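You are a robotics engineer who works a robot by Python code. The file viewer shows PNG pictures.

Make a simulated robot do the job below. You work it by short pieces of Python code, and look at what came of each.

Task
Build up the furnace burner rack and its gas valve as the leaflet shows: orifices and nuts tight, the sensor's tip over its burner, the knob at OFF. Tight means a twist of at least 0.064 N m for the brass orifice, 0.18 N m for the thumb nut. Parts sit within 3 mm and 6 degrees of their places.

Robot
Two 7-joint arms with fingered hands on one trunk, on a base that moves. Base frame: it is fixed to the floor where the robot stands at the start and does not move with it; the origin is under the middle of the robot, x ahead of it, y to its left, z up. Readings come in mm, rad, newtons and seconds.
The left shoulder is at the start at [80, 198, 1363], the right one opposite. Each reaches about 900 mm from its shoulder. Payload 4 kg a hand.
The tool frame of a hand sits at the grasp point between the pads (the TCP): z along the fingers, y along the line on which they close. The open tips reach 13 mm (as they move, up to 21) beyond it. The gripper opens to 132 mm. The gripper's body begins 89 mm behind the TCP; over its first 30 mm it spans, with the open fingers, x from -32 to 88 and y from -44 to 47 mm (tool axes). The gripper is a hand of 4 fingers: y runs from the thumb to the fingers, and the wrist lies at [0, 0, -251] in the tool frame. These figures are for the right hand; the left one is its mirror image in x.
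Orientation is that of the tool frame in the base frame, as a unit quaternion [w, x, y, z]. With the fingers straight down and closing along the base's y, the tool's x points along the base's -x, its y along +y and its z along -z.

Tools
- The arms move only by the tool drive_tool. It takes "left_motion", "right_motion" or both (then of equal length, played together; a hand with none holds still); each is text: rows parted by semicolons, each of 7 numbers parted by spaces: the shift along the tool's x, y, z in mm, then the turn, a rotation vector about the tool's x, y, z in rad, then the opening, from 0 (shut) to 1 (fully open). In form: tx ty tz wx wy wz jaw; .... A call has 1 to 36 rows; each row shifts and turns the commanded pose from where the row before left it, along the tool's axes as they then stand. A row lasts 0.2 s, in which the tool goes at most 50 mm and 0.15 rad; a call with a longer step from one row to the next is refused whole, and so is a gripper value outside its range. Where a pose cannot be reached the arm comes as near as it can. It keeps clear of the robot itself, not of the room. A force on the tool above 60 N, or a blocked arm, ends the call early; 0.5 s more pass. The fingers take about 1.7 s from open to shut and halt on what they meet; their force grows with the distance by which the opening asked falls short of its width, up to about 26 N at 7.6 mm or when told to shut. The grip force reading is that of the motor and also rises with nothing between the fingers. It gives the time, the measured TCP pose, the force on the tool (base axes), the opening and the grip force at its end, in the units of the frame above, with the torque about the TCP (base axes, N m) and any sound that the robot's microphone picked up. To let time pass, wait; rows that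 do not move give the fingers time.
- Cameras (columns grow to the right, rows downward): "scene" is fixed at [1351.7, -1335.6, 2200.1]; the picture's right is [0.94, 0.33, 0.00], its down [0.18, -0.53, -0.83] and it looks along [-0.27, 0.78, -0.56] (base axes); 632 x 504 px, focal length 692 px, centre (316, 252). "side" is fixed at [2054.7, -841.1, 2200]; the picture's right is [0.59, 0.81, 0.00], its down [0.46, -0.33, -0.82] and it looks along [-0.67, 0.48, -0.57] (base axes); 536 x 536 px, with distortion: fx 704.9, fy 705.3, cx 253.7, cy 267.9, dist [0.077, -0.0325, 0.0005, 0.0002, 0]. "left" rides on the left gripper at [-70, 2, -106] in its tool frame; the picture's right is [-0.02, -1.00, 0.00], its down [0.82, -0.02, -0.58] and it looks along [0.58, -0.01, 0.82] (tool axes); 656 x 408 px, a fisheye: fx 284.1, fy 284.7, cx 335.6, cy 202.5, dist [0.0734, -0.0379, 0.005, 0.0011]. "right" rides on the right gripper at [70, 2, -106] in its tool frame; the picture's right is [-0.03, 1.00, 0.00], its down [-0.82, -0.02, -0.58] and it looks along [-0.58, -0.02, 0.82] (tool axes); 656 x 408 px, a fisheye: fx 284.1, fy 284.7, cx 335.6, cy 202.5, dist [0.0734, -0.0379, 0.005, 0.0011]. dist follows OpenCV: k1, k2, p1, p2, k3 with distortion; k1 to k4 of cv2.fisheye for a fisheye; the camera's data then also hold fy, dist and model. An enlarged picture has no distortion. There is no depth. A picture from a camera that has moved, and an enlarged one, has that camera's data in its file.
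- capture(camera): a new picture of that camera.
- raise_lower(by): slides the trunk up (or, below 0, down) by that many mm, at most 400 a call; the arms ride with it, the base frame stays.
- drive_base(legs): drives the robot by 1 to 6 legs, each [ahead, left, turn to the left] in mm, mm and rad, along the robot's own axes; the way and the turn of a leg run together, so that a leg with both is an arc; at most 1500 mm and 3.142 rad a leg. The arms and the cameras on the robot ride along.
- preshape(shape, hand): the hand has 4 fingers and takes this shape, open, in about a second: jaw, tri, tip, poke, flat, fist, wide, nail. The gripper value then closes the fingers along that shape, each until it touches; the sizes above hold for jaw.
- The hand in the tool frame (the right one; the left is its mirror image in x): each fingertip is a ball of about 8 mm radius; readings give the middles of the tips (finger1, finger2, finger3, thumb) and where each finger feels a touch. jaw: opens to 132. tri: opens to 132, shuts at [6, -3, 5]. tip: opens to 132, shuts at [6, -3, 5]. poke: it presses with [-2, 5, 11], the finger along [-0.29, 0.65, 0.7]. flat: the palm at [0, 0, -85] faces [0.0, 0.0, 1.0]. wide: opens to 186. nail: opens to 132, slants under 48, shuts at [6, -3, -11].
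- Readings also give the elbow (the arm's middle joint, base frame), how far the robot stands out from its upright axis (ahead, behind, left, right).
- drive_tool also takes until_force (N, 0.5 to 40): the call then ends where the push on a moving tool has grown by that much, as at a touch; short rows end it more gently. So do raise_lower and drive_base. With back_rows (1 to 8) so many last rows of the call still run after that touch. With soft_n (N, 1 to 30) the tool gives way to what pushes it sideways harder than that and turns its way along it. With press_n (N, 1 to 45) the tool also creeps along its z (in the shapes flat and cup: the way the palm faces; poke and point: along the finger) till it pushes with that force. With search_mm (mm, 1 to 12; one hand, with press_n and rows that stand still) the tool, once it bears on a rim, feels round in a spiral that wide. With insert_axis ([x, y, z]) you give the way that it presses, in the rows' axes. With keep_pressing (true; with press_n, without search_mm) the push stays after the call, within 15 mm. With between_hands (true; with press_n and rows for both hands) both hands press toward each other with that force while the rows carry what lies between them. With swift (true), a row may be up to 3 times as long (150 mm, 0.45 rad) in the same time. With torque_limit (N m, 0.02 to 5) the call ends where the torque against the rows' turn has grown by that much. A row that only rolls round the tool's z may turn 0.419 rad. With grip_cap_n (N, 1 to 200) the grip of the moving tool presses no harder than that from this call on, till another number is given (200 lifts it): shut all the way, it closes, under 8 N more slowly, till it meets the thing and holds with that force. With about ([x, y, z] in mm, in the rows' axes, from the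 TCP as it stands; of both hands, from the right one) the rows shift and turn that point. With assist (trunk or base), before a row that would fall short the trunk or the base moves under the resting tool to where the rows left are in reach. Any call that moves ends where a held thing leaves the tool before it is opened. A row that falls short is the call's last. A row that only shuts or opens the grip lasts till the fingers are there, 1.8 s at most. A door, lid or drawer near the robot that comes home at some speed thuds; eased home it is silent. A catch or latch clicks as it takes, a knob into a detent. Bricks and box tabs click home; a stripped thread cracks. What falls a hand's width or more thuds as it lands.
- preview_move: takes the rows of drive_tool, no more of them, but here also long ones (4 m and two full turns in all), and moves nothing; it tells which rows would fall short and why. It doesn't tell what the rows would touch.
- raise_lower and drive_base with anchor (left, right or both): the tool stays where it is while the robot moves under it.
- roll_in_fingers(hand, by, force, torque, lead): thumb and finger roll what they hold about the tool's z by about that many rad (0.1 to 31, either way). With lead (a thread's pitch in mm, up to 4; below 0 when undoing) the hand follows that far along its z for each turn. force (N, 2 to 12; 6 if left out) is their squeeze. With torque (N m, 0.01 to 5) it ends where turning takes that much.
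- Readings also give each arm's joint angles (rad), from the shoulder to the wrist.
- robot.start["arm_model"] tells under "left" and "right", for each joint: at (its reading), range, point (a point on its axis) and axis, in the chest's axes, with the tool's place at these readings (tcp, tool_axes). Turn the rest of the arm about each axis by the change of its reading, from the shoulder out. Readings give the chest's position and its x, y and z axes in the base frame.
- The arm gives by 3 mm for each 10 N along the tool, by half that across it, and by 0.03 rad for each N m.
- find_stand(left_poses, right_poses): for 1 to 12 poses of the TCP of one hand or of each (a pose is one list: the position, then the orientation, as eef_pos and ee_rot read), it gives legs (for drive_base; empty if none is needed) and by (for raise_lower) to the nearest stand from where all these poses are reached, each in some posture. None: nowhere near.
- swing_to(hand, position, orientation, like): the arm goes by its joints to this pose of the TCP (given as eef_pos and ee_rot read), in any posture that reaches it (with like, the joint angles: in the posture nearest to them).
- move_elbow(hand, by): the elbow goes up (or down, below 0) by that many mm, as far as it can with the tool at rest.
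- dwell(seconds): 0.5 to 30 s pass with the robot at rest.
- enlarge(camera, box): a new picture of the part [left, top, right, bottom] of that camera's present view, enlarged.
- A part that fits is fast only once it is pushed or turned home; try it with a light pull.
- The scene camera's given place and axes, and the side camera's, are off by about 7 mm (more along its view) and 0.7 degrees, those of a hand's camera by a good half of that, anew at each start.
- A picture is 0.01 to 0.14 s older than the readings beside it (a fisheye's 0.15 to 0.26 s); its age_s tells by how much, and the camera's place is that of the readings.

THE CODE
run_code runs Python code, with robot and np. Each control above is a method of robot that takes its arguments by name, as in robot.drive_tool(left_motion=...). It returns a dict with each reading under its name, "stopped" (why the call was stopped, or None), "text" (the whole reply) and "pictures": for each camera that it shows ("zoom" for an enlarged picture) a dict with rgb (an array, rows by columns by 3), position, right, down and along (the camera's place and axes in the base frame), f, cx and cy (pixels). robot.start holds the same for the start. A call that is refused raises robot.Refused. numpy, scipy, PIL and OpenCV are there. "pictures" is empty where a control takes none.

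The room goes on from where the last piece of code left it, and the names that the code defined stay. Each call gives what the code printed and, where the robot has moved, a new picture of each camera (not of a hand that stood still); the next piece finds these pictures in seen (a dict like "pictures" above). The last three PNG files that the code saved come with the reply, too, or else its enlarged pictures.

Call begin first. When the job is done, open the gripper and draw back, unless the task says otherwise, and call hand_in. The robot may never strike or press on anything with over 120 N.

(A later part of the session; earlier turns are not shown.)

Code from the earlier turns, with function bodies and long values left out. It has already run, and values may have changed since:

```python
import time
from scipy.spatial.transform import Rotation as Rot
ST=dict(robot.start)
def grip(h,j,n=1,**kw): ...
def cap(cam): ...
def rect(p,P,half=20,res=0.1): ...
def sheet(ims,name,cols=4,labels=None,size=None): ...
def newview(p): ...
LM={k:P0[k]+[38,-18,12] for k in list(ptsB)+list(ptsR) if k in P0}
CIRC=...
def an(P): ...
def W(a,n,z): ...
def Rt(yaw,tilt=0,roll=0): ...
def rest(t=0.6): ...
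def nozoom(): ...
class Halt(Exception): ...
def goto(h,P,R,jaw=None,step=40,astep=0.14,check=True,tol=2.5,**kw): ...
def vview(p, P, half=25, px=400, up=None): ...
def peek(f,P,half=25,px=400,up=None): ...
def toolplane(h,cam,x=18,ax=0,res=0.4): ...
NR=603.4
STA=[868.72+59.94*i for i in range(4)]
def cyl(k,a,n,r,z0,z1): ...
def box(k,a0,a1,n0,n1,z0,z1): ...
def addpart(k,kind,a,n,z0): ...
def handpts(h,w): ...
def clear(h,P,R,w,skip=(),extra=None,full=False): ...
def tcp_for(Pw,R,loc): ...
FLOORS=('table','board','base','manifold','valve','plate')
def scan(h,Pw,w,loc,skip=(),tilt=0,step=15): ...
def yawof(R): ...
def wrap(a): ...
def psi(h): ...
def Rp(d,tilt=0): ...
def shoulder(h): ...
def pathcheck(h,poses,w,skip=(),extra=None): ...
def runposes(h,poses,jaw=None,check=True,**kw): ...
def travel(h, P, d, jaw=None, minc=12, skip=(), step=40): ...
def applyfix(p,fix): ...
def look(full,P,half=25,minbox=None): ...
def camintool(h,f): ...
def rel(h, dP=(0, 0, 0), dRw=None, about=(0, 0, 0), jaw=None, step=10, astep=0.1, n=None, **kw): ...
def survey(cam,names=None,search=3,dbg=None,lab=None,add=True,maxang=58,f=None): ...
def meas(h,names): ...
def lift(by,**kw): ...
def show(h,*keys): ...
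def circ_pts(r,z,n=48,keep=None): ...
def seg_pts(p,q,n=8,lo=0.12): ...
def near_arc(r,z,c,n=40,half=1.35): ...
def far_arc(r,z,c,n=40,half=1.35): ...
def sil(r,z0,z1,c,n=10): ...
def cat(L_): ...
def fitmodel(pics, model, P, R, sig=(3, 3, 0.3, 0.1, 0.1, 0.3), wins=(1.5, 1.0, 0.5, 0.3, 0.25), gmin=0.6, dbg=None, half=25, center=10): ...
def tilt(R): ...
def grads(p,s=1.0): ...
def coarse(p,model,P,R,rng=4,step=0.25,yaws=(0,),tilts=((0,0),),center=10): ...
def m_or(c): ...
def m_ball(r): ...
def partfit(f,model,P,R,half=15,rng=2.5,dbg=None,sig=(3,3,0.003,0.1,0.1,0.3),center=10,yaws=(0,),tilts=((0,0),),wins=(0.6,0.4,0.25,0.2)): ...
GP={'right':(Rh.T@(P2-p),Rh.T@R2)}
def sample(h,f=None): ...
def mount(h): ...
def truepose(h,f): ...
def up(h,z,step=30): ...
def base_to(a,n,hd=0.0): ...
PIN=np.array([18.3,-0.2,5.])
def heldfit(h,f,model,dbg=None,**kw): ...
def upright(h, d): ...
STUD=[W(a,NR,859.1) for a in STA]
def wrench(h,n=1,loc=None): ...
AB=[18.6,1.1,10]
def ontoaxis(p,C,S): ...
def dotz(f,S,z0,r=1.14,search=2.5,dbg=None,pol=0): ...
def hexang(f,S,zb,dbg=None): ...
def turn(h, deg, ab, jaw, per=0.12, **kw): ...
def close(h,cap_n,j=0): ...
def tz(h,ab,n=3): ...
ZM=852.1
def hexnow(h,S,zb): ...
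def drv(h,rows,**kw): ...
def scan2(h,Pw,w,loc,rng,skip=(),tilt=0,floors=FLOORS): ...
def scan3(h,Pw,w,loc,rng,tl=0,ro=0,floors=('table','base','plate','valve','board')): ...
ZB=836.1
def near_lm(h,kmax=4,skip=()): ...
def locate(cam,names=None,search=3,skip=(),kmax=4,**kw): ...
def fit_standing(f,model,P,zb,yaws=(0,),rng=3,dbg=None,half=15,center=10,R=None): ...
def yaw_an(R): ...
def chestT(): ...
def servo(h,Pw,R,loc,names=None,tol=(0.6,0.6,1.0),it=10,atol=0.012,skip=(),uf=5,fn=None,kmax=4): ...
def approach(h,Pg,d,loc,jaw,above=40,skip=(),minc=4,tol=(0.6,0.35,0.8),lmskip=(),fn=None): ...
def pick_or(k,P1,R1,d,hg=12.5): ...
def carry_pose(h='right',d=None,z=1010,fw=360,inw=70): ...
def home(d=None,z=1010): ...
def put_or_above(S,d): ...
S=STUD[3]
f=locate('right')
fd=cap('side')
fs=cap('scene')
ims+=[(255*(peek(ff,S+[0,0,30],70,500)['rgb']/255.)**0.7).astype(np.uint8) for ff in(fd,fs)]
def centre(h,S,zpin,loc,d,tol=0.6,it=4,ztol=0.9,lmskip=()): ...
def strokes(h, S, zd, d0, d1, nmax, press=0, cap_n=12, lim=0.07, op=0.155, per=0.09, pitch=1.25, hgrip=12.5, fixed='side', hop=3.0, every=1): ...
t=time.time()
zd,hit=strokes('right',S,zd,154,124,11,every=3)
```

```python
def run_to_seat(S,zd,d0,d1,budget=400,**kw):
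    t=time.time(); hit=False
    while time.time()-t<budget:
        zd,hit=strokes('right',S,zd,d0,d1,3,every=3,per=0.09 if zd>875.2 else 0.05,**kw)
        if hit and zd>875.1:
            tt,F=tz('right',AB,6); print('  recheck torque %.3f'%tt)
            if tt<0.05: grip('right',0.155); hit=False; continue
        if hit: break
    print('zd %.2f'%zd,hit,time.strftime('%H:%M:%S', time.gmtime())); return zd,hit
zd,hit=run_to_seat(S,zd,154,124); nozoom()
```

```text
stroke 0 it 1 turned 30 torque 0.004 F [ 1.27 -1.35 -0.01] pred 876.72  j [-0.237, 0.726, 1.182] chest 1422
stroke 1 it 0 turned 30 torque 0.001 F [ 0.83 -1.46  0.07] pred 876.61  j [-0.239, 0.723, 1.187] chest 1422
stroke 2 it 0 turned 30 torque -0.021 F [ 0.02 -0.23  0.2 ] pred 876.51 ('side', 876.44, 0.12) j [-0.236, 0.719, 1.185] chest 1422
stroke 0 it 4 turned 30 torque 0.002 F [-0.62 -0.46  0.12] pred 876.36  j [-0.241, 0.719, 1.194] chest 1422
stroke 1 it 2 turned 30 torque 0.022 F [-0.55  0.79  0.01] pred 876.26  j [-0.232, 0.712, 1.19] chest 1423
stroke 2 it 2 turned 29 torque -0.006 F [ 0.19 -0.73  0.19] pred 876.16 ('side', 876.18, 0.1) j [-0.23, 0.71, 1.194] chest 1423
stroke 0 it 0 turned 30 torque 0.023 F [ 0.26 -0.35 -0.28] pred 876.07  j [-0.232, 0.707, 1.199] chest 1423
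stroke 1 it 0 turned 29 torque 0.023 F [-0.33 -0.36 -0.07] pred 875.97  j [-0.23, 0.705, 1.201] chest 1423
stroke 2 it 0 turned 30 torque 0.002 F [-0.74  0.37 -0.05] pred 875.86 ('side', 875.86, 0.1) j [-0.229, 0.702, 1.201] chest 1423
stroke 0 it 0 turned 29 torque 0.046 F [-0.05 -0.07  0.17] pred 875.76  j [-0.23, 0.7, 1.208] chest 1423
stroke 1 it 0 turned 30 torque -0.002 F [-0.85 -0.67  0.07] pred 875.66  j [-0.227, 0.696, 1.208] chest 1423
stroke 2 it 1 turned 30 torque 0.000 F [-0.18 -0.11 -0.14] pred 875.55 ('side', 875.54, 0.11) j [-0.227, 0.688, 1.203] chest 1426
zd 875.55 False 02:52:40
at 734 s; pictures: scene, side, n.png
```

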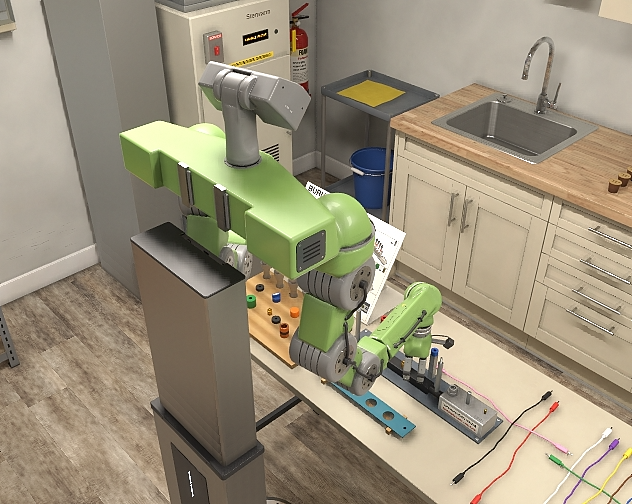

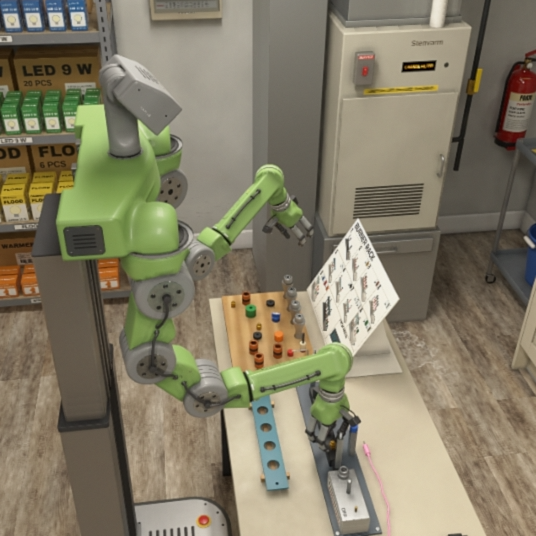

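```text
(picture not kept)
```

```python
zd,hit=run_to_seat(S,zd,154,124,budget=330); show('right'); nozoom()
```

```text
stroke 0 it 0 turned 30 torque 0.008 F [-1.18  0.67  0.06] pred 875.44  j [-0.227, 0.684, 1.208] chest 1426
stroke 1 it 1 turned 30 torque 0.010 F [-1.25 -0.14 -0.13] pred 875.34  j [-0.218, 0.682, 1.199] chest 1426
stroke 2 it 4 turned 30 torque -0.019 F [-0.01  0.25  0.47] pred 875.23 ('side', 875.22, 0.11) j [-0.218, 0.679, 1.201] chest 1426
stroke 0 it 1 turned 30 torque 0.038 F [-1.51 -0.44 -0.15] pred 875.12  j [-0.22, 0.677, 1.208] chest 1428
stroke 1 it 1 turned 30 torque 0.014 F [-0.58  0.32  0.  ] pred 875.02  j [-0.216, 0.675, 1.208] chest 1427
stroke 2 it 1 turned 30 torque -0.006 F [-0.55  0.65  0.45] pred 874.91 ('side', 874.88, 0.11) j [-0.213, 0.672, 1.206] chest 1427
stroke 0 it 0 turned 30 torque 0.029 F [-0.   -0.24  0.07] pred 874.79  j [-0.211, 0.67, 1.208] chest 1427
stroke 1 it 1 turned 30 torque 0.020 F [ 0.1   1.63 -0.07] pred 874.69  j [-0.215, 0.667, 1.215] chest 1428
stroke 2 it 1 turned 29 torque -0.014 F [-0.47 -0.37 -0.05] pred 874.58 ('side', 874.74, 0.04) j [-0.211, 0.667, 1.21] chest 1428
stroke 0 it 0 turned 30 torque -0.011 F [ 2.59 -0.56 -0.23] pred 874.57  j [-0.216, 0.663, 1.222] chest 1428
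  STOP: stopped in row 6 (right hand): the torque grew by the amount asked; the commanded pose is now the measured one
  turned 14 torque 0.099 F [ 1.1   1.64 -0.14] -> holding, zd 874.52
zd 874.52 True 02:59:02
   force [1.8, 0.4, -0.2] | ft_torque [0.0, 0.02, 0.13] | grip_width 6.1 | gripper_force 11.7 | tcp [1037.06  591.14  869.3 ] psi 139.6
   > right_mean force: [1.73, 0.77, -0.37]
   > right_touch: [[16.7, 7.1, 4.4], -, -, [18.4, -8.5, 5.4]]
   > stops so far: 2, the hardest at 62 N
at 851 s; pictures: scene, right, side, n.png
```

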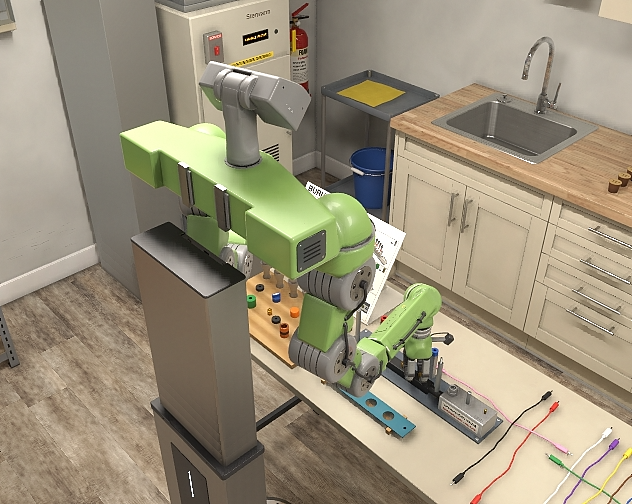

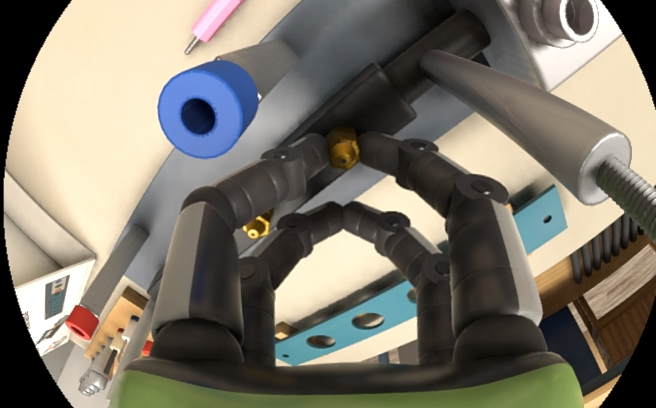

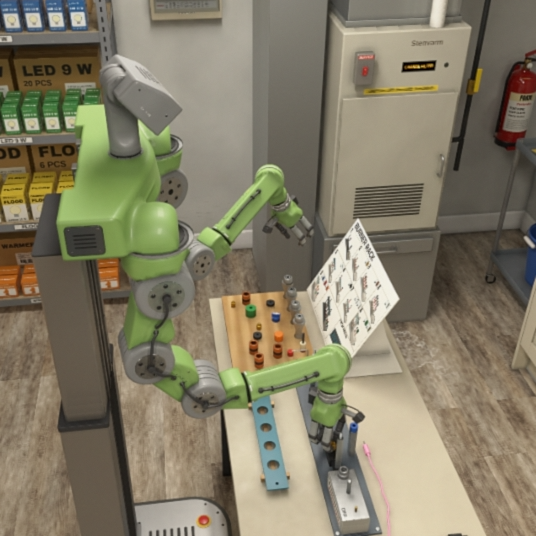

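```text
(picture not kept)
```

```python
def finish(S,target=0.105,dmin=None,step=2.0):
    h='right'
    for i in range(8):
        t,F=tz(h,AB,6); print('psi %.1f torque %.3f'%(psi(h),t),F,'hex',hexnow(h,S,852.3))
        if t>target or (dmin is not None and (psi(h)-dmin+180)%360-180<step): break
        turn(h,step,AB,0,per=0.02,torque_limit=0.08)
    return t
def leave_or(i,dexit):
    h='right'; S=STUD[i]; grip(h,0.155); rest(); f=locate(h,quiet=True); print('hex',hexang(f,S,852.35))
    r=rel(h,[0,0,16],step=4,until_force=5)
    if r['stopped']: raise Halt('touch')
    turn(h,(psi(h)-dexit+180)%360-180+1e-3,AB,0.155,until_force=5)
    r=rel(h,[0,0,115],step=5,until_force=5)
    if r['stopped']: raise Halt('touch')
    rest(); fd=cap('side');fs=cap('scene'); f=locate(h,quiet=True); print(dotz(fd,S,874.6,pol=1),dotz(fs,S,874.6,pol=1))
    sheet([(255*(peek(ff,S+[0,0,2],18,400)['rgb']/255.)**0.7).astype(np.uint8) for ff in(f,fd,fs)],'a.png')
    k='o%d'%(i+1); addpart(k,'or',STA[i],NR,852.3); LM[k]=np.r_[S[:2],874.6]; CIRC[k]=(1.14,0); CIRC.pop('st%d'%(i+1))
t=finish(S,dmin=124)
if t>0.1: leave_or(3,143)
```

```text
psi 139.6 torque 0.113 [1.16 1.39 0.01] hex -22.6
hex (np.float64(-23.3), np.float64(0.99))
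(np.float64(874.7), 0.04, np.float64(1.0), np.float64(0.02), 2.6) (np.float64(874.69), 0.09, np.float64(1.0), np.float64(0.05), 2.3)
at 864 s; pictures: scene, right, side, a.png
```

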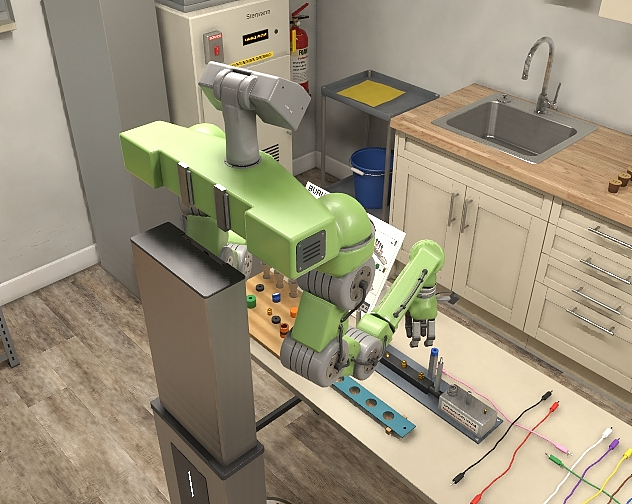

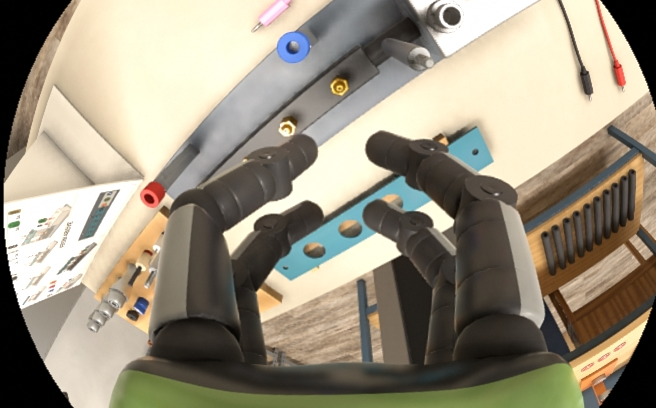

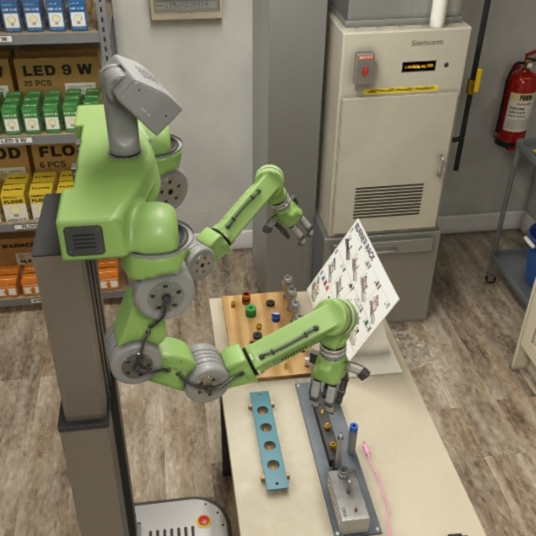

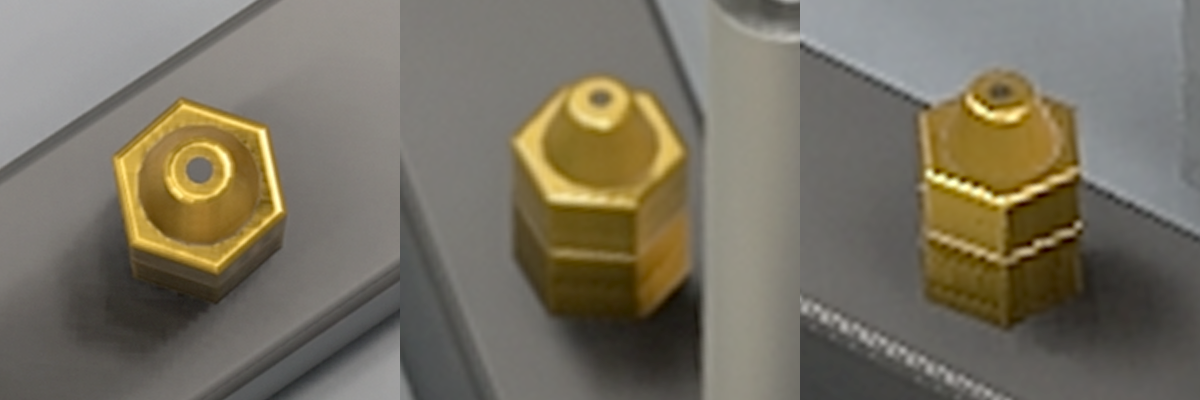

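```python
home(170); base_to(715,135)
travel('right',W(540,480,960),180,jaw=0.17); rest(); f=locate('right'); ims=[]
PR={}
for k in('oC','oA'):
    P1,R1,inl=fit_standing(f,m_or,LM[k],ZB,np.radians(np.arange(-30,30,3)),dbg=ims); print(k,an(P1),an(LM[k]),yaw_an(R1)%60,inl); PR[k]=(P1,R1)
    scan3('right',np.r_[LM[k][:2],ZB+12.5],22,PIN,range(0,360,10),floors=FLOORS+(k,))
LM['knob']=W(514,543,858); ims.append(rect(look(f,LM['knob'],25),LM['knob'],25,0.1))
sheet(ims,'a.png')
```

```text
travel err [ 1.73  1.55 -2.3 ]
  base [714.96 134.04   0.  ] -0.001 None
  locate right [ 1.67  0.89 -0.83  0.48 -0.78 -0.99] {'oC': 0.09, 'green': 0.06, 'nutB': 0.1, 'nutA': 0.06}
oC [554.14 490.82 836.1 ] [554.36 490.88 858.37] 50.376698322682444 0.8333333333333334
w 22 tilt 0 roll 0 0:-5k 10:-0k 20:5k 30:9 40:2g 50:-2g 60:-3g 70:-1k 80:0k 90:3k 100:9 110:13 120:8 130:4g 140:1n 150:-2n 160:-3n 170:-4n 180:-2n 190:0n 200:-4n 210:-9n 220:-10n 230:-10n 240:-10n 250:-6n 260:-5n 270:-10n 280:-10n 290:-10n 300:-10n 310:-4n 320:3n 330:1n 340:-2k 350:-6k 
oA [432.18 426.22 836.1 ] [433.55 425.67 858.13] 20.682894536048043 0.32
w 22 tilt 0 roll 0 0:-13s 10:-6s 20:-2s 30:-9s 40:-15s 50:-20s 60:-17s 70:-11s 80:-4s 90:-4s 100:-7s 110:-8s 120:-6s 130:-2s 140:3s 150:8 160:14 170:18 180:22 190:19 200:13 210:9 220:7g 230:6g 240:8 250:1g 260:-5g 270:-8g 280:-13s 290:-13s 300:-11s 310:-5s 320:-10s 330:-15s 340:-20s 350:-18s
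at 870 s; pictures: scene, right, left, side, a.png
```

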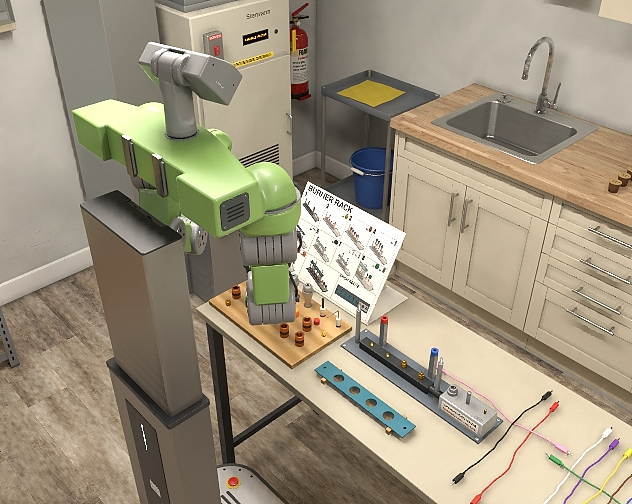

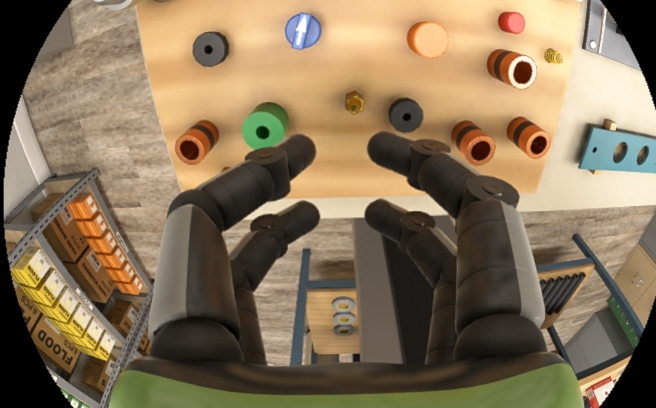

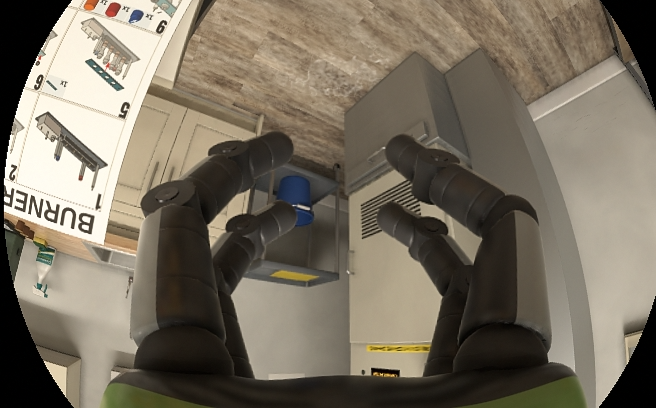

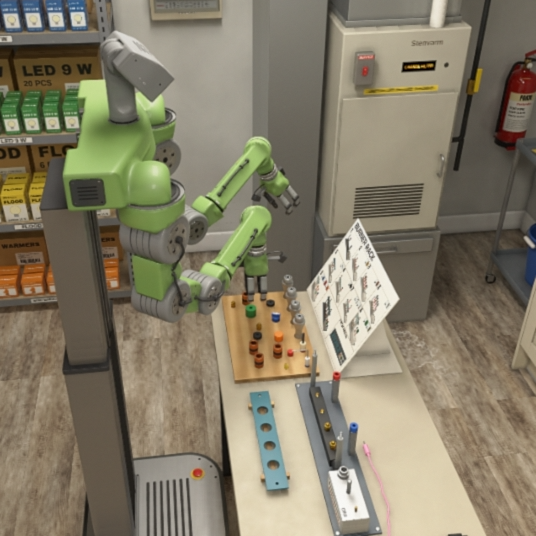

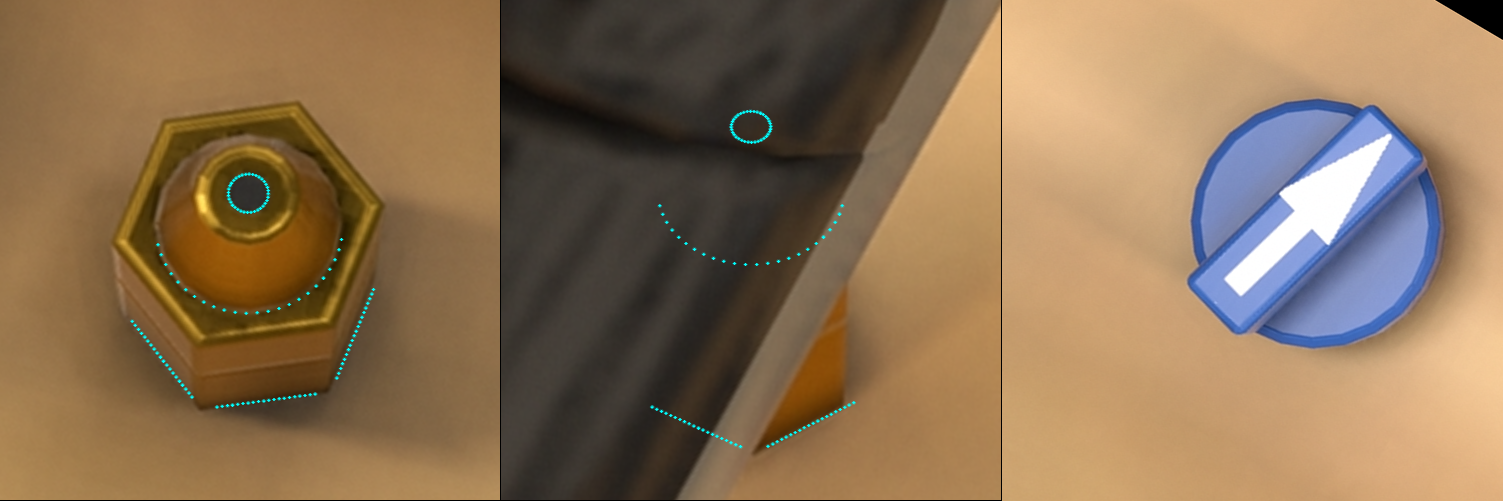

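```python
LM['knob']=LM['knob']+[5.9,2.9,0]; a,n,_=an(LM['knob']); print(a,n); addpart('knob','knob',a,n,ZB)
ims=pick_or('oC',*PR['oC'],110.4)
home(170); base_to(880,140); S=STUD[0]
scan3('right',W(STA[0],NR,ZM+12.5),20,PIN,range(195,250,5))
travel('right',tcp_for(np.r_[S[:2],1000],Rp(205),GP['right'][0]),205); print(ST['right_joint angles'])
sheet(ims,'a.png')
```

```text
517.7635707384176 548.3903186637644
  descent clearance ('green', np.float64(12.631747559221218))
  travel err [-1.04  2.09 -2.1 ]
  servo it 1 e(tool) [ 0.66  0.27 -0.73] ang [ 4.74 -2.85  2.24] n 4 OK
  servo it 1 e(tool) [-0.33  0.26  0.21] ang [ 4.4  -2.39  2.26] n 2 OK
  before grip [17.92  0.47 17.7 ]
   force [0.2, 1.0, -0.3] | ft_torque [0.03, 0.0, 0.01] | grip_width 6.1 | gripper_force 11.5 | tcp [537.75 485.46 852.6 ] psi 110.3
   > right_mean force: [0.03, 0.21, -0.1]
   > right_touch: [[17.9, 7.3, 5.7], -, -, [18.3, -7.6, 5.0]]
   > stops so far: 2, the hardest at 62 N
  held: at [553.38 491.04 875.37] tilt [-0.1  -0.15] inl 1.00 tool [17.61  0.52 17.71]
  travel err [2.96 1.14 1.5 ]
  base [879.52 142.19   0.  ] 0.005 None
w 20 tilt 0 roll 0 195:-1p 200:3p 205:7p 210:10 215:12 220:15 225:15 230:12 235:8 240:4r 245:1r 
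  travel err [-2.8   0.68 -2.41]
[-0.508, -0.295, 1.37, 0.808, 2.225, 2.402, -2.409]
at 890 s; pictures: scene, right, left, side, a.png
```

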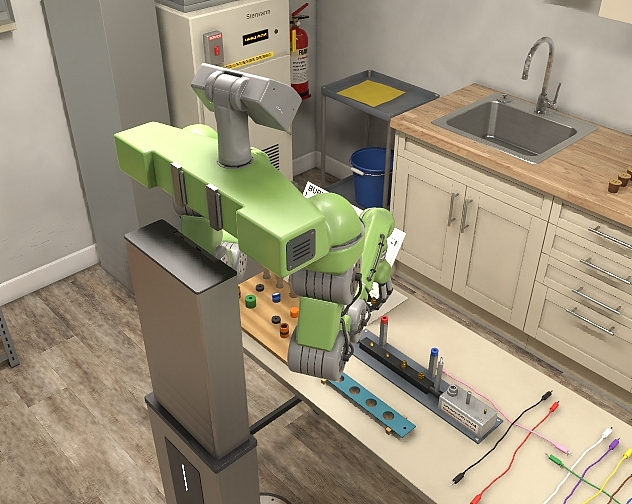

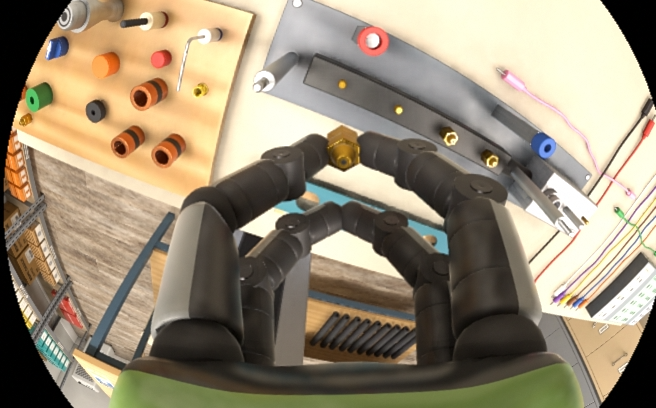

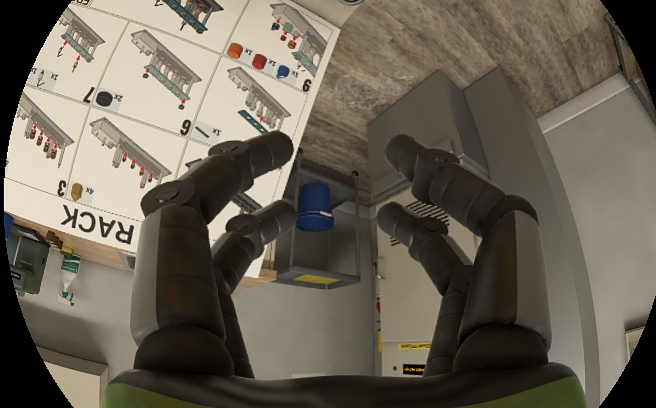

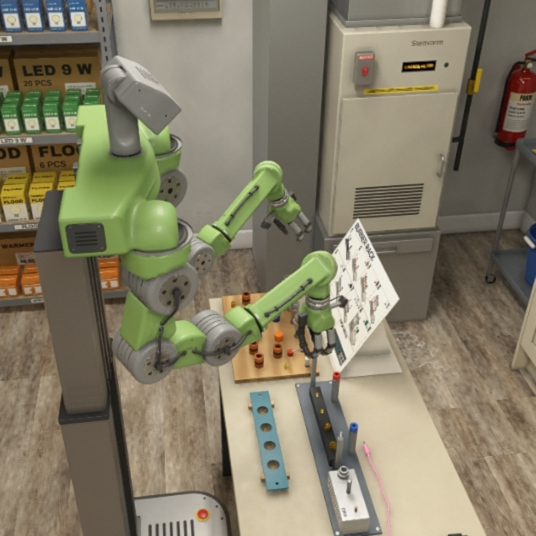

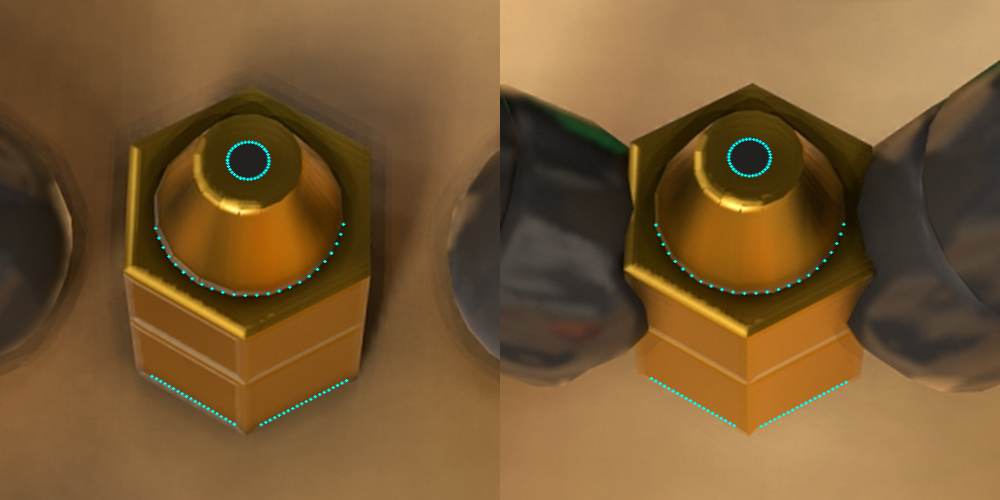

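```python
f,ims=put_or_above(S,222); h='right'
g=GP[h][0]; turn(h,-14,g,0,until_force=4); print(ST['right_joint angles'])
R=upright(h,236); f=servo(h,S+[0,0,3.5],R,GP[h][0],tol=(0.35,0.35,1.0)); P2,R2,inl=heldfit(h,f,m_or)
def set_on(S,deg):
    h='right'; g=GP[h][0].copy()
    r=rel(h,[0,0,-8],step=0.8,until_force=2.5); rest()
    f=locate(h,quiet=True); P2,R2,inl=heldfit(h,f,m_or); d=dotz(f,S,878.3); print('  dot',d)
    if P2[2]>857.3: raise Halt('not on')
    drv(h,[[0,0,0,0,0,0,0]]*5,press_n=2.5)
    r=turn(h,deg,[g[0],g[1]-0.2,10],0,per=0.07,press_n=2.5,torque_limit=0.08); print(tz(h,AB,2),psi(h))
    grip(h,0.155); rest(); f=locate(h,quiet=True); print('hand',dotz(f,S,878.3),'side',dotz(cap('side'),S,878.3,pol=1,search=1),'scene',dotz(cap('scene'),S,878.3,pol=1,search=1))
if np.linalg.norm((P2-S)[:2])<0.7: set_on(S,31)
fd=cap('side');fs=cap('scene'); ims+=[(255*(peek(ff,S+[0,0,30],70,500)['rgb']/255.)**0.7).astype(np.uint8) for ff in(fd,fs)]
sheet(ims,'a.png',3)
```

```text
held: at [ 869.19  602.51 1001.09] tilt [1.1  0.27] inl 1.00 tool [18.06  0.46 17.7 ]
  lean [-1.16  0.13] clear ('postL', np.float64(14.205524066293755))
  servo it 2 e(tool) [ 0.13 -0.02  0.82] ang [-1.88 -7.65 -1.85] n 4 OK
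  servo it 0 e(tool) [-0.96  0.26  0.2 ] ang [-2.86 -0.85 -3.43] n 3 OK
  held: at [868.19 604.2  889.29] tilt [-0.87 -0.87] inl 0.98 tool [18.04  0.87 17.71]
  servo it 1 e(tool) [-0.05  0.3   0.67] ang [-2.81 -0.45 -2.76] n 2 OK
  held: at [867.95 603.67 863.25] tilt [ 1.33 -0.05] inl 0.95 tool [18.7   0.78 17.7 ]
[-0.49, -0.197, 1.03, 0.745, 2.496, 1.93, -2.683]
  servo it 3 e(tool) [-0.04 -0.26  0.05] ang [ 2.16  0.81 -3.58] n 3 OK
  held: at [869.3  603.26 862.66] tilt [-0.96  0.26] inl 1.00 tool [18.09  0.73 17.72]
  STOP: stopped in row 10 (right hand): the force on the tool changed by as much as was asked; the commanded pose now 
  held: at [869.32 603.49 855.27] tilt [ 0.03 -0.72] inl 1.00 tool [18.51  0.87 17.71]
  dot (np.float64(878.43), -0.15, np.float64(1.0), np.float64(0.01), 3.5)
(0.019977979734385733, array([0.05, 0.63, 1.64])) -154.920729616708
hand (np.float64(878.49), -0.2, np.float64(1.0), np.float64(0.01), 2.7) side (np.float64(878.75), 1.06, np.float64(0.79), np.float64(0.11), 1.2) scene (np.float64(878.21), 0.08, np.float64(1.0), np.float64(0.06), 2.6)
at 918 s; pictures: scene, right, side, a.png
```

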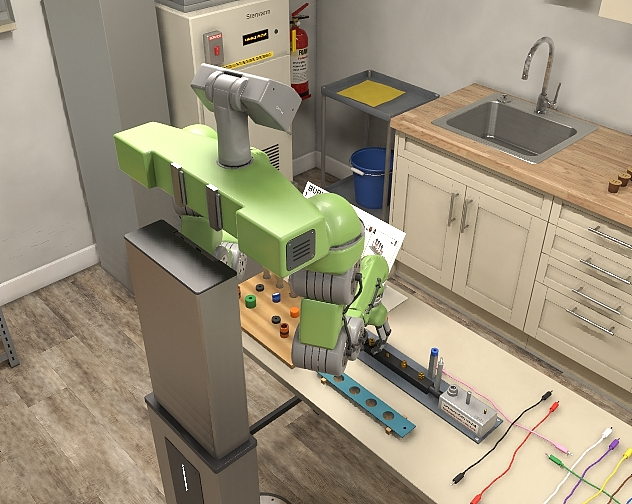

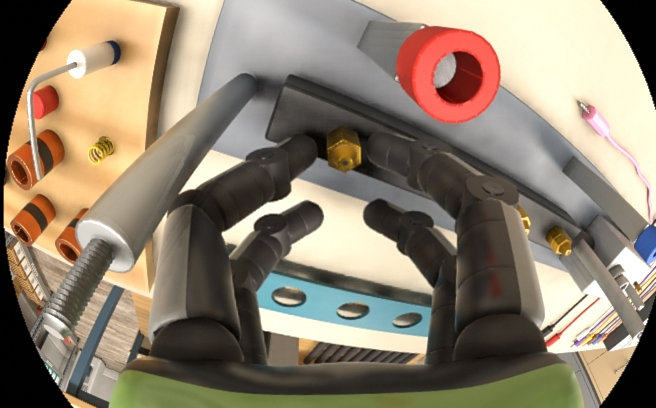

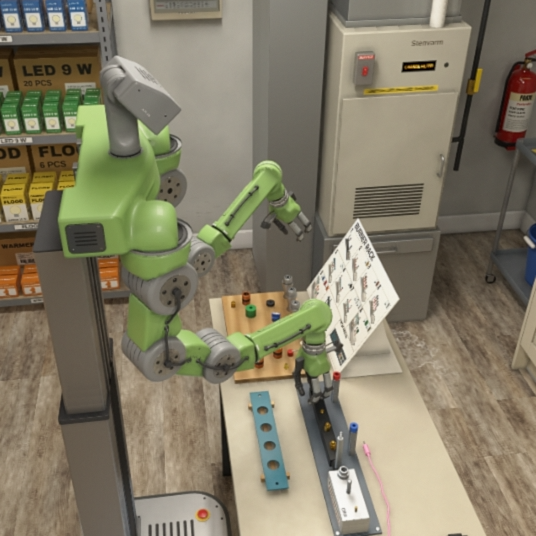

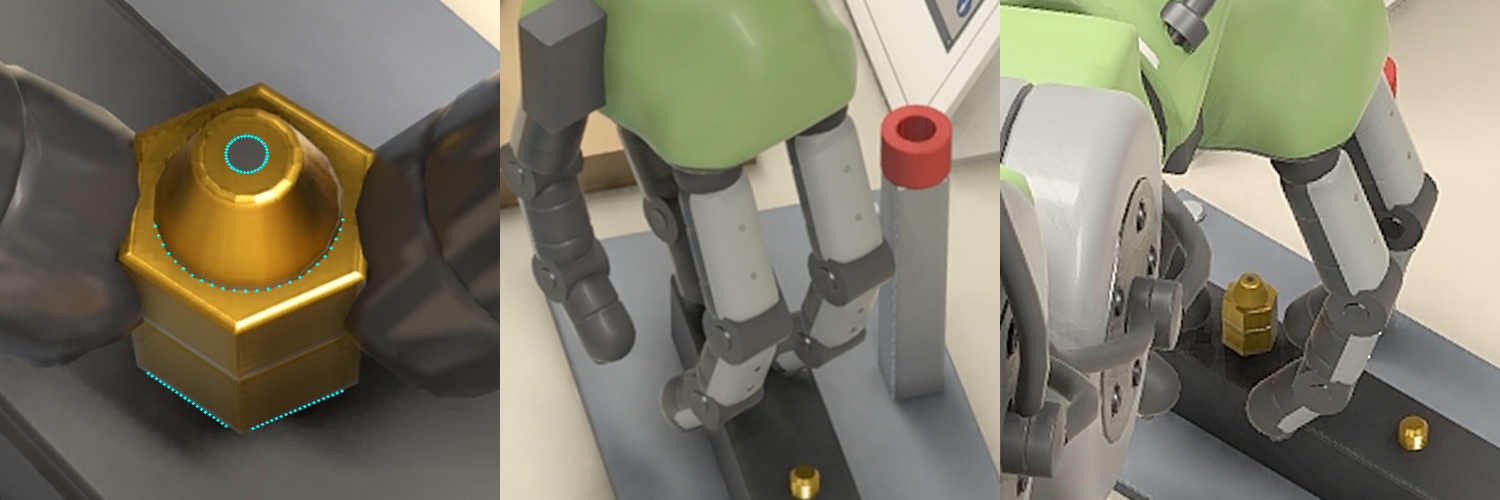

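```python
CIRC.pop('st1',None)
zd,hit=strokes('right',S,878.3,236,205,3,press=2,fixed='scene')
zd,hit=run_to_seat(S,zd,236,205,budget=260,fixed='scene'); nozoom()
```

```text
stroke 0 it 1 turned 32 torque -0.008 F [-0.1   0.58  2.04] pred 878.19 ('scene', 878.11, 0.03) j [-0.178, 0.935, 0.824] chest 1417
stroke 1 it 1 turned 31 torque -0.011 F [0.79 0.11 1.64] pred 878.03 ('scene', 877.99, -0.01) j [-0.183, 0.93, 0.838] chest 1417
stroke 2 it 1 turned 30 torque 0.013 F [-1.27 -0.02  2.53] pred 877.90 ('scene', 877.95, 0.04) j [-0.183, 0.92, 0.848] chest 1416
stroke 0 it 2 turned 31 torque -0.007 F [0.51 0.59 0.12] pred 877.83  j [-0.185, 0.923, 0.859] chest 1418
stroke 1 it 1 turned 30 torque 0.027 F [-0.3   0.28  0.48] pred 877.72  j [-0.18, 0.915, 0.862] chest 1418
stroke 2 it 0 turned 30 torque 0.037 F [ 1.9  -0.89 -0.51] pred 877.62 ('scene', 877.59, 0.01) j [-0.173, 0.906, 0.867] chest 1418
stroke 0 it 0 turned 31 torque 0.002 F [1.1  0.41 0.38] pred 877.49  j [-0.173, 0.897, 0.878] chest 1418
stroke 1 it 0 turned 31 torque 0.047 F [ 1.24  0.82 -0.21] pred 877.39  j [-0.171, 0.892, 0.881] chest 1418
stroke 2 it 1 turned 31 torque 0.003 F [ 1.03  1.46 -0.04] pred 877.28 ('scene', 877.34, 0.05) j [-0.168, 0.881, 0.88] chest 1422
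stroke 0 it 0 turned 30 torque 0.016 F [ 0.45 -0.28  0.11] pred 877.21  j [-0.162, 0.874, 0.883] chest 1422
stroke 1 it 0 turned 31 torque -0.004 F [ 0.29  0.86 -0.01] pred 877.10  j [-0.161, 0.867, 0.89] chest 1422
stroke 2 it 0 turned 31 torque 0.012 F [-0.56  0.26  0.18] pred 877.00 ('scene', 876.96, 0.1) j [-0.161, 0.86, 0.897] chest 1422
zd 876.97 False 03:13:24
at 1043 s; pictures: scene, side, n.png
```

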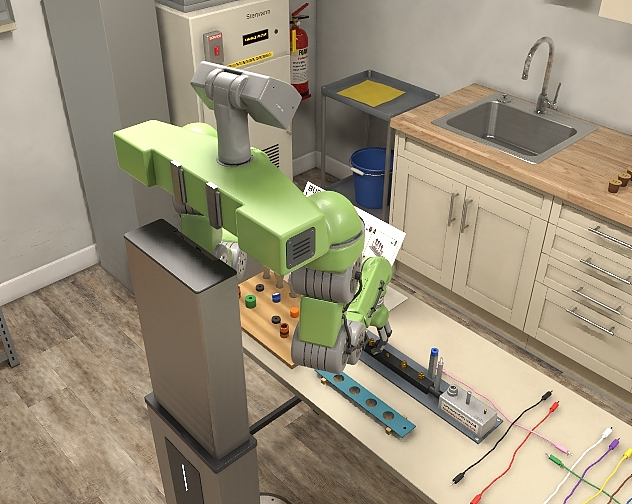

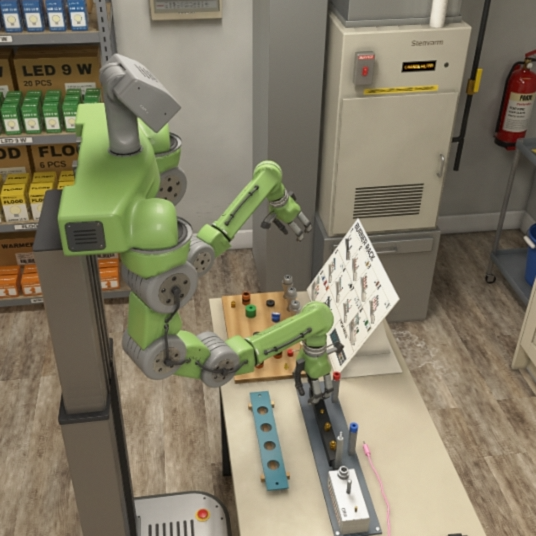

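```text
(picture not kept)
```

```python
zd,hit=run_to_seat(S,zd,236,205,budget=380,fixed='scene'); nozoom()
```

```text
stroke 0 it 0 turned 30 torque 0.032 F [-0.47 -1.47 -0.04] pred 876.87  j [-0.157, 0.855, 0.902] chest 1422
stroke 1 it 0 turned 30 torque 0.002 F [-0.82 -0.59  0.07] pred 876.77  j [-0.161, 0.852, 0.911] chest 1422
stroke 2 it 0 turned 30 torque 0.008 F [ 1.17  0.42 -0.17] pred 876.66 ('scene', 876.66, 0.1) j [-0.157, 0.846, 0.915] chest 1422
stroke 0 it 0 turned 30 torque 0.034 F [ 1.26  1.04 -0.32] pred 876.55  j [-0.15, 0.836, 0.908] chest 1425
stroke 1 it 4 turned 31 torque -0.010 F [-1.13 -0.75 -0.07] pred 876.45  j [-0.147, 0.827, 0.913] chest 1426
stroke 2 it 0 turned 31 torque 0.003 F [-0.63 -1.65 -0.2 ] pred 876.34 ('scene', 876.28, 0.04) j [-0.141, 0.822, 0.913] chest 1426
stroke 0 it 0 turned 31 torque 0.024 F [-0.02 -0.82  0.33] pred 876.20  j [-0.14, 0.817, 0.918] chest 1426
stroke 1 it 0 turned 30 torque -0.002 F [-0.77  0.13  0.35] pred 876.09  j [-0.143, 0.813, 0.927] chest 1426
stroke 2 it 0 turned 30 torque 0.019 F [ 1.01  0.96 -0.04] pred 875.99 ('scene', 876.06, 0.09) j [-0.136, 0.808, 0.925] chest 1426
stroke 0 it 1 turned 30 torque -0.028 F [-1.37  0.02 -0.2 ] pred 875.93  j [-0.141, 0.806, 0.934] chest 1426
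stroke 1 it 2 turned 31 torque 0.024 F [-0.12 -0.54  0.37] pred 875.82  j [-0.138, 0.799, 0.937] chest 1426
stroke 2 it 0 turned 30 torque 0.007 F [0.09 1.54 0.1 ] pred 875.71 ('scene', 875.71, 0.15) j [-0.136, 0.799, 0.939] chest 1426
stroke 0 it 0 turned 30 torque -0.007 F [-1.11  0.39  0.05] pred 875.61  j [-0.136, 0.792, 0.935] chest 1430
stroke 1 it 0 turned 31 torque 0.022 F [1.41 0.38 0.3 ] pred 875.50  j [-0.131, 0.785, 0.937] chest 1430
stroke 2 it 0 turned 31 torque 0.002 F [-0.67 -0.99 -0.31] pred 875.39 ('scene', 875.46, 0.1) j [-0.129, 0.784, 0.939] chest 1430
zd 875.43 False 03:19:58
at 1192 s; pictures: scene, side, n.png
```

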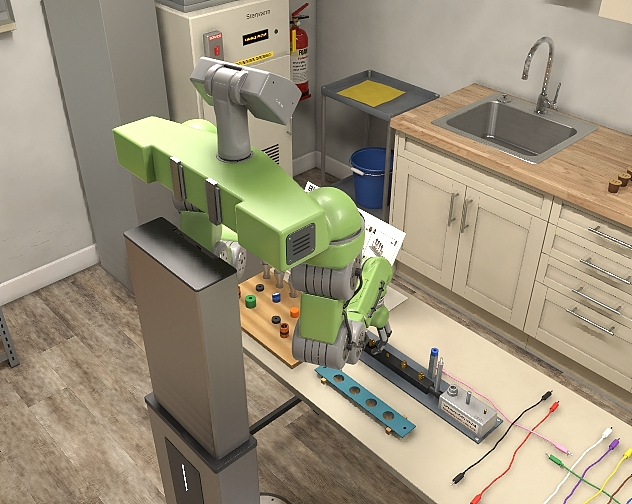

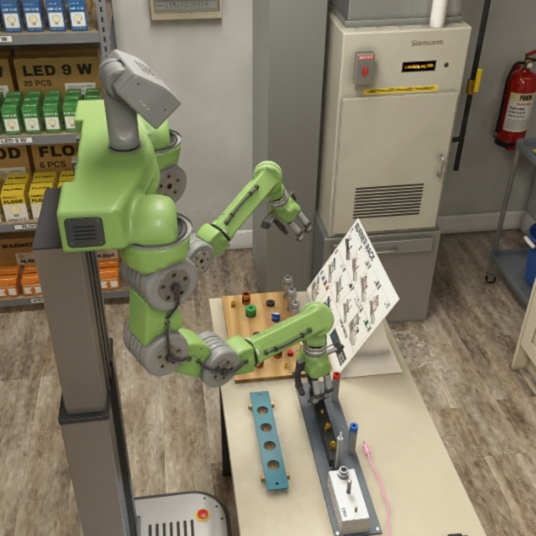

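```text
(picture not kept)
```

```python
zd,hit=run_to_seat(S,zd,236,205,budget=330,fixed='scene'); show('right')
if hit: t=finish(S,dmin=203)
nozoom()
```

```text
stroke 0 it 3 turned 30 torque -0.015 F [-0.41 -0.4  -0.05] pred 875.33  j [-0.122, 0.777, 0.937] chest 1430
stroke 1 it 0 turned 30 torque 0.050 F [-0.17 -0.33  0.01] pred 875.22  j [-0.122, 0.773, 0.941] chest 1430
stroke 2 it 2 turned 31 torque 0.008 F [ 0.02 -0.37 -0.1 ] pred 875.11 ('scene', 875.15, 0.01) j [-0.124, 0.766, 0.951] chest 1430
stroke 0 it 1 turned 31 torque -0.002 F [1.63 0.65 0.04] pred 875.03  j [-0.115, 0.763, 0.946] chest 1430
stroke 1 it 0 turned 31 torque 0.003 F [ 0.48 -0.78  0.03] pred 874.92  j [-0.117, 0.761, 0.951] chest 1430
stroke 2 it 0 turned 31 torque 0.010 F [-0.13 -1.1   0.07] pred 874.82 ('scene', 874.84, 0.05) j [-0.113, 0.757, 0.949] chest 1430
stroke 0 it 0 turned 31 torque 0.003 F [0.66 0.23 0.17] pred 874.72  j [-0.119, 0.768, 0.944] chest 1430
stroke 1 it 1 turned 31 torque 0.030 F [ 0.69 -0.98 -0.03] pred 874.62  j [-0.12, 0.766, 0.949] chest 1430
stroke 2 it 1 turned 30 torque 0.044 F [-1.05 -1.05 -0.07] pred 874.51 ('scene', 874.64, 0.06) j [-0.119, 0.761, 0.937] chest 1433
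stroke 0 it 0 turned 30 torque 0.025 F [-0.03  0.07  0.55] pred 874.48  j [-0.117, 0.757, 0.941] chest 1433
  turned 31 torque 0.053 F [0.3  0.41 0.03] -> holding, zd 874.38
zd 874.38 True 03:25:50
   force [-0.1, 0.7, -0.3] | ft_torque [-0.02, -0.02, 0.05] | grip_width 6.1 | gripper_force 11.7 | tcp [877.77 586.7  869.  ] psi -154.9
   > right_mean force: [0.67, -0.03, -0.17]
   > right_touch: [[19.2, 8.4, 4.9], -, -, [17.7, -6.4, 5.3]]
   > stops so far: 2, the hardest at 62 N
psi -154.9 torque 0.001 [-0.13  0.7   0.06] hex 20.4
psi -156.7 torque 0.011 [ 1.13  0.67 -0.07] hex 20.5
at 1317 s; pictures: scene, right, side, n.png
```

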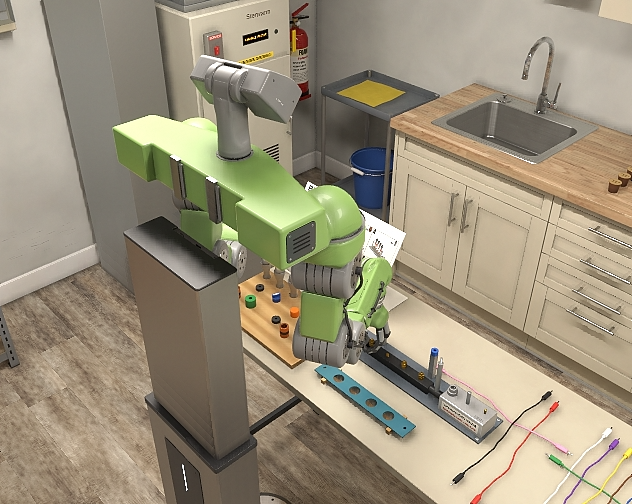

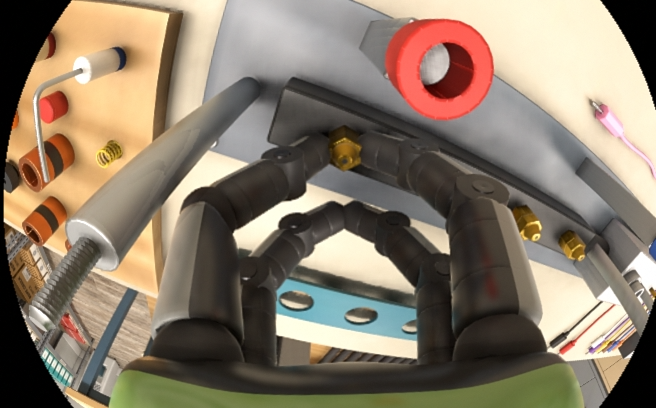

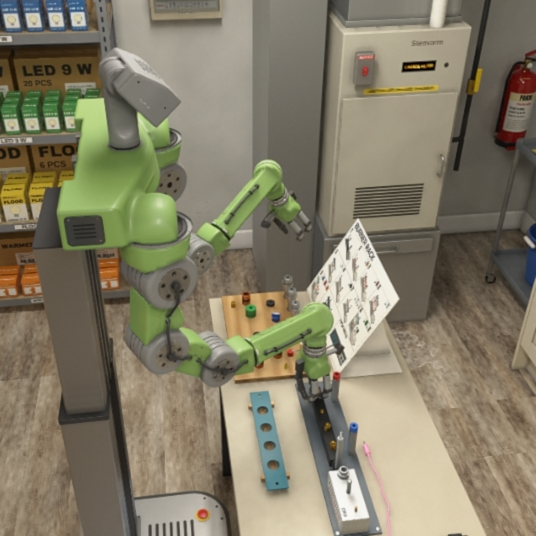

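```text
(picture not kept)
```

```python
h='right'; op=0.155
def regrip(S,d0,cap_n,zd=874.65):
    grip(h,op); rest(0.5); back=np.radians((d0-psi(h)+180)%360-180); n=int(np.ceil(abs(back)/0.1))
    r=drv(h,[[0,0,-3,0,0,0,op]]+[[0,0,0,0,0,-back/n,op]]*n,about=list(AB),until_force=5)
    if r['stopped']: raise Halt('touch')
    r=drv(h,[[0,0,1.5,0,0,0,op]]*2,until_force=5)
    f=centre(h,S,zd-22.25+12,[AB[0],0.7,5],d0); print('hex',hexang(f,S,852.35),'psi',psi(h)%360,f['e']); close(h,cap_n)
regrip(S,239,18); print(ST['right_gripper_force'])
t=finish(S,dmin=226,step=2.0); nozoom()
```

```text
hex (np.float64(20.3), np.float64(1.0)) psi 238.64383680528903 [-0.03  0.18  0.38]
17.9
psi -121.4 torque 0.066 [-0.41  0.45  0.  ] hex 16.5
psi -122.9 torque 0.078 [ 0.26 -0.57 -0.01] hex 13.5
psi -125.0 torque 0.068 [ 0.66 -0.91  0.02] hex 11.7
psi -127.0 torque 0.095 [ 1.09 -0.47 -0.01] hex 9.7
psi -128.9 torque 0.090 [ 0.45  0.07 -0.06] hex 8.0
psi -131.0 torque 0.091 [1.27 1.09 0.05] hex 7.1
psi -133.3 torque 0.109 [ 1.19  1.68 -0.04] hex 5.3
at 1349 s; pictures: scene, right, side, n.png
```

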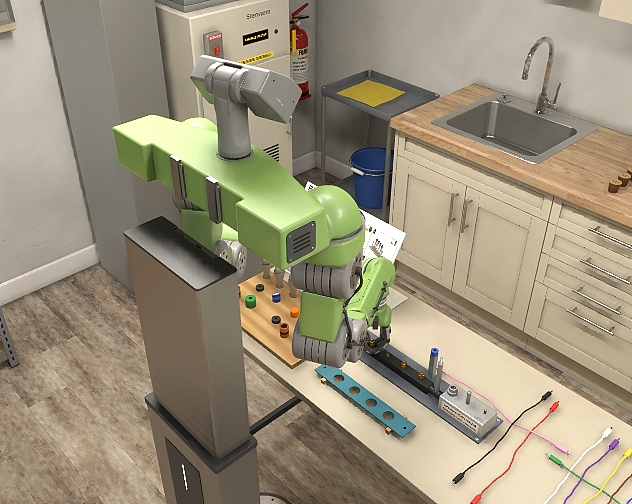

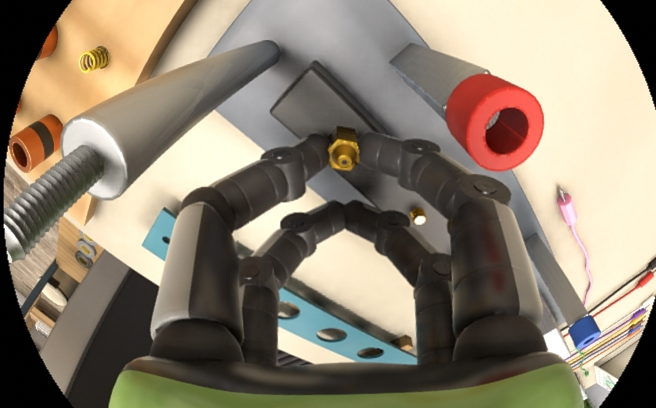

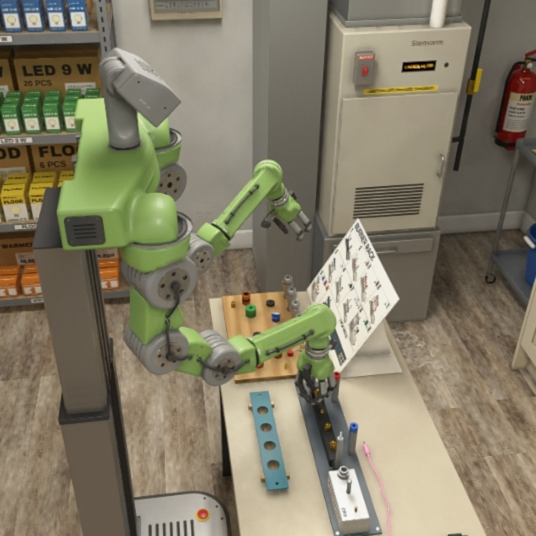

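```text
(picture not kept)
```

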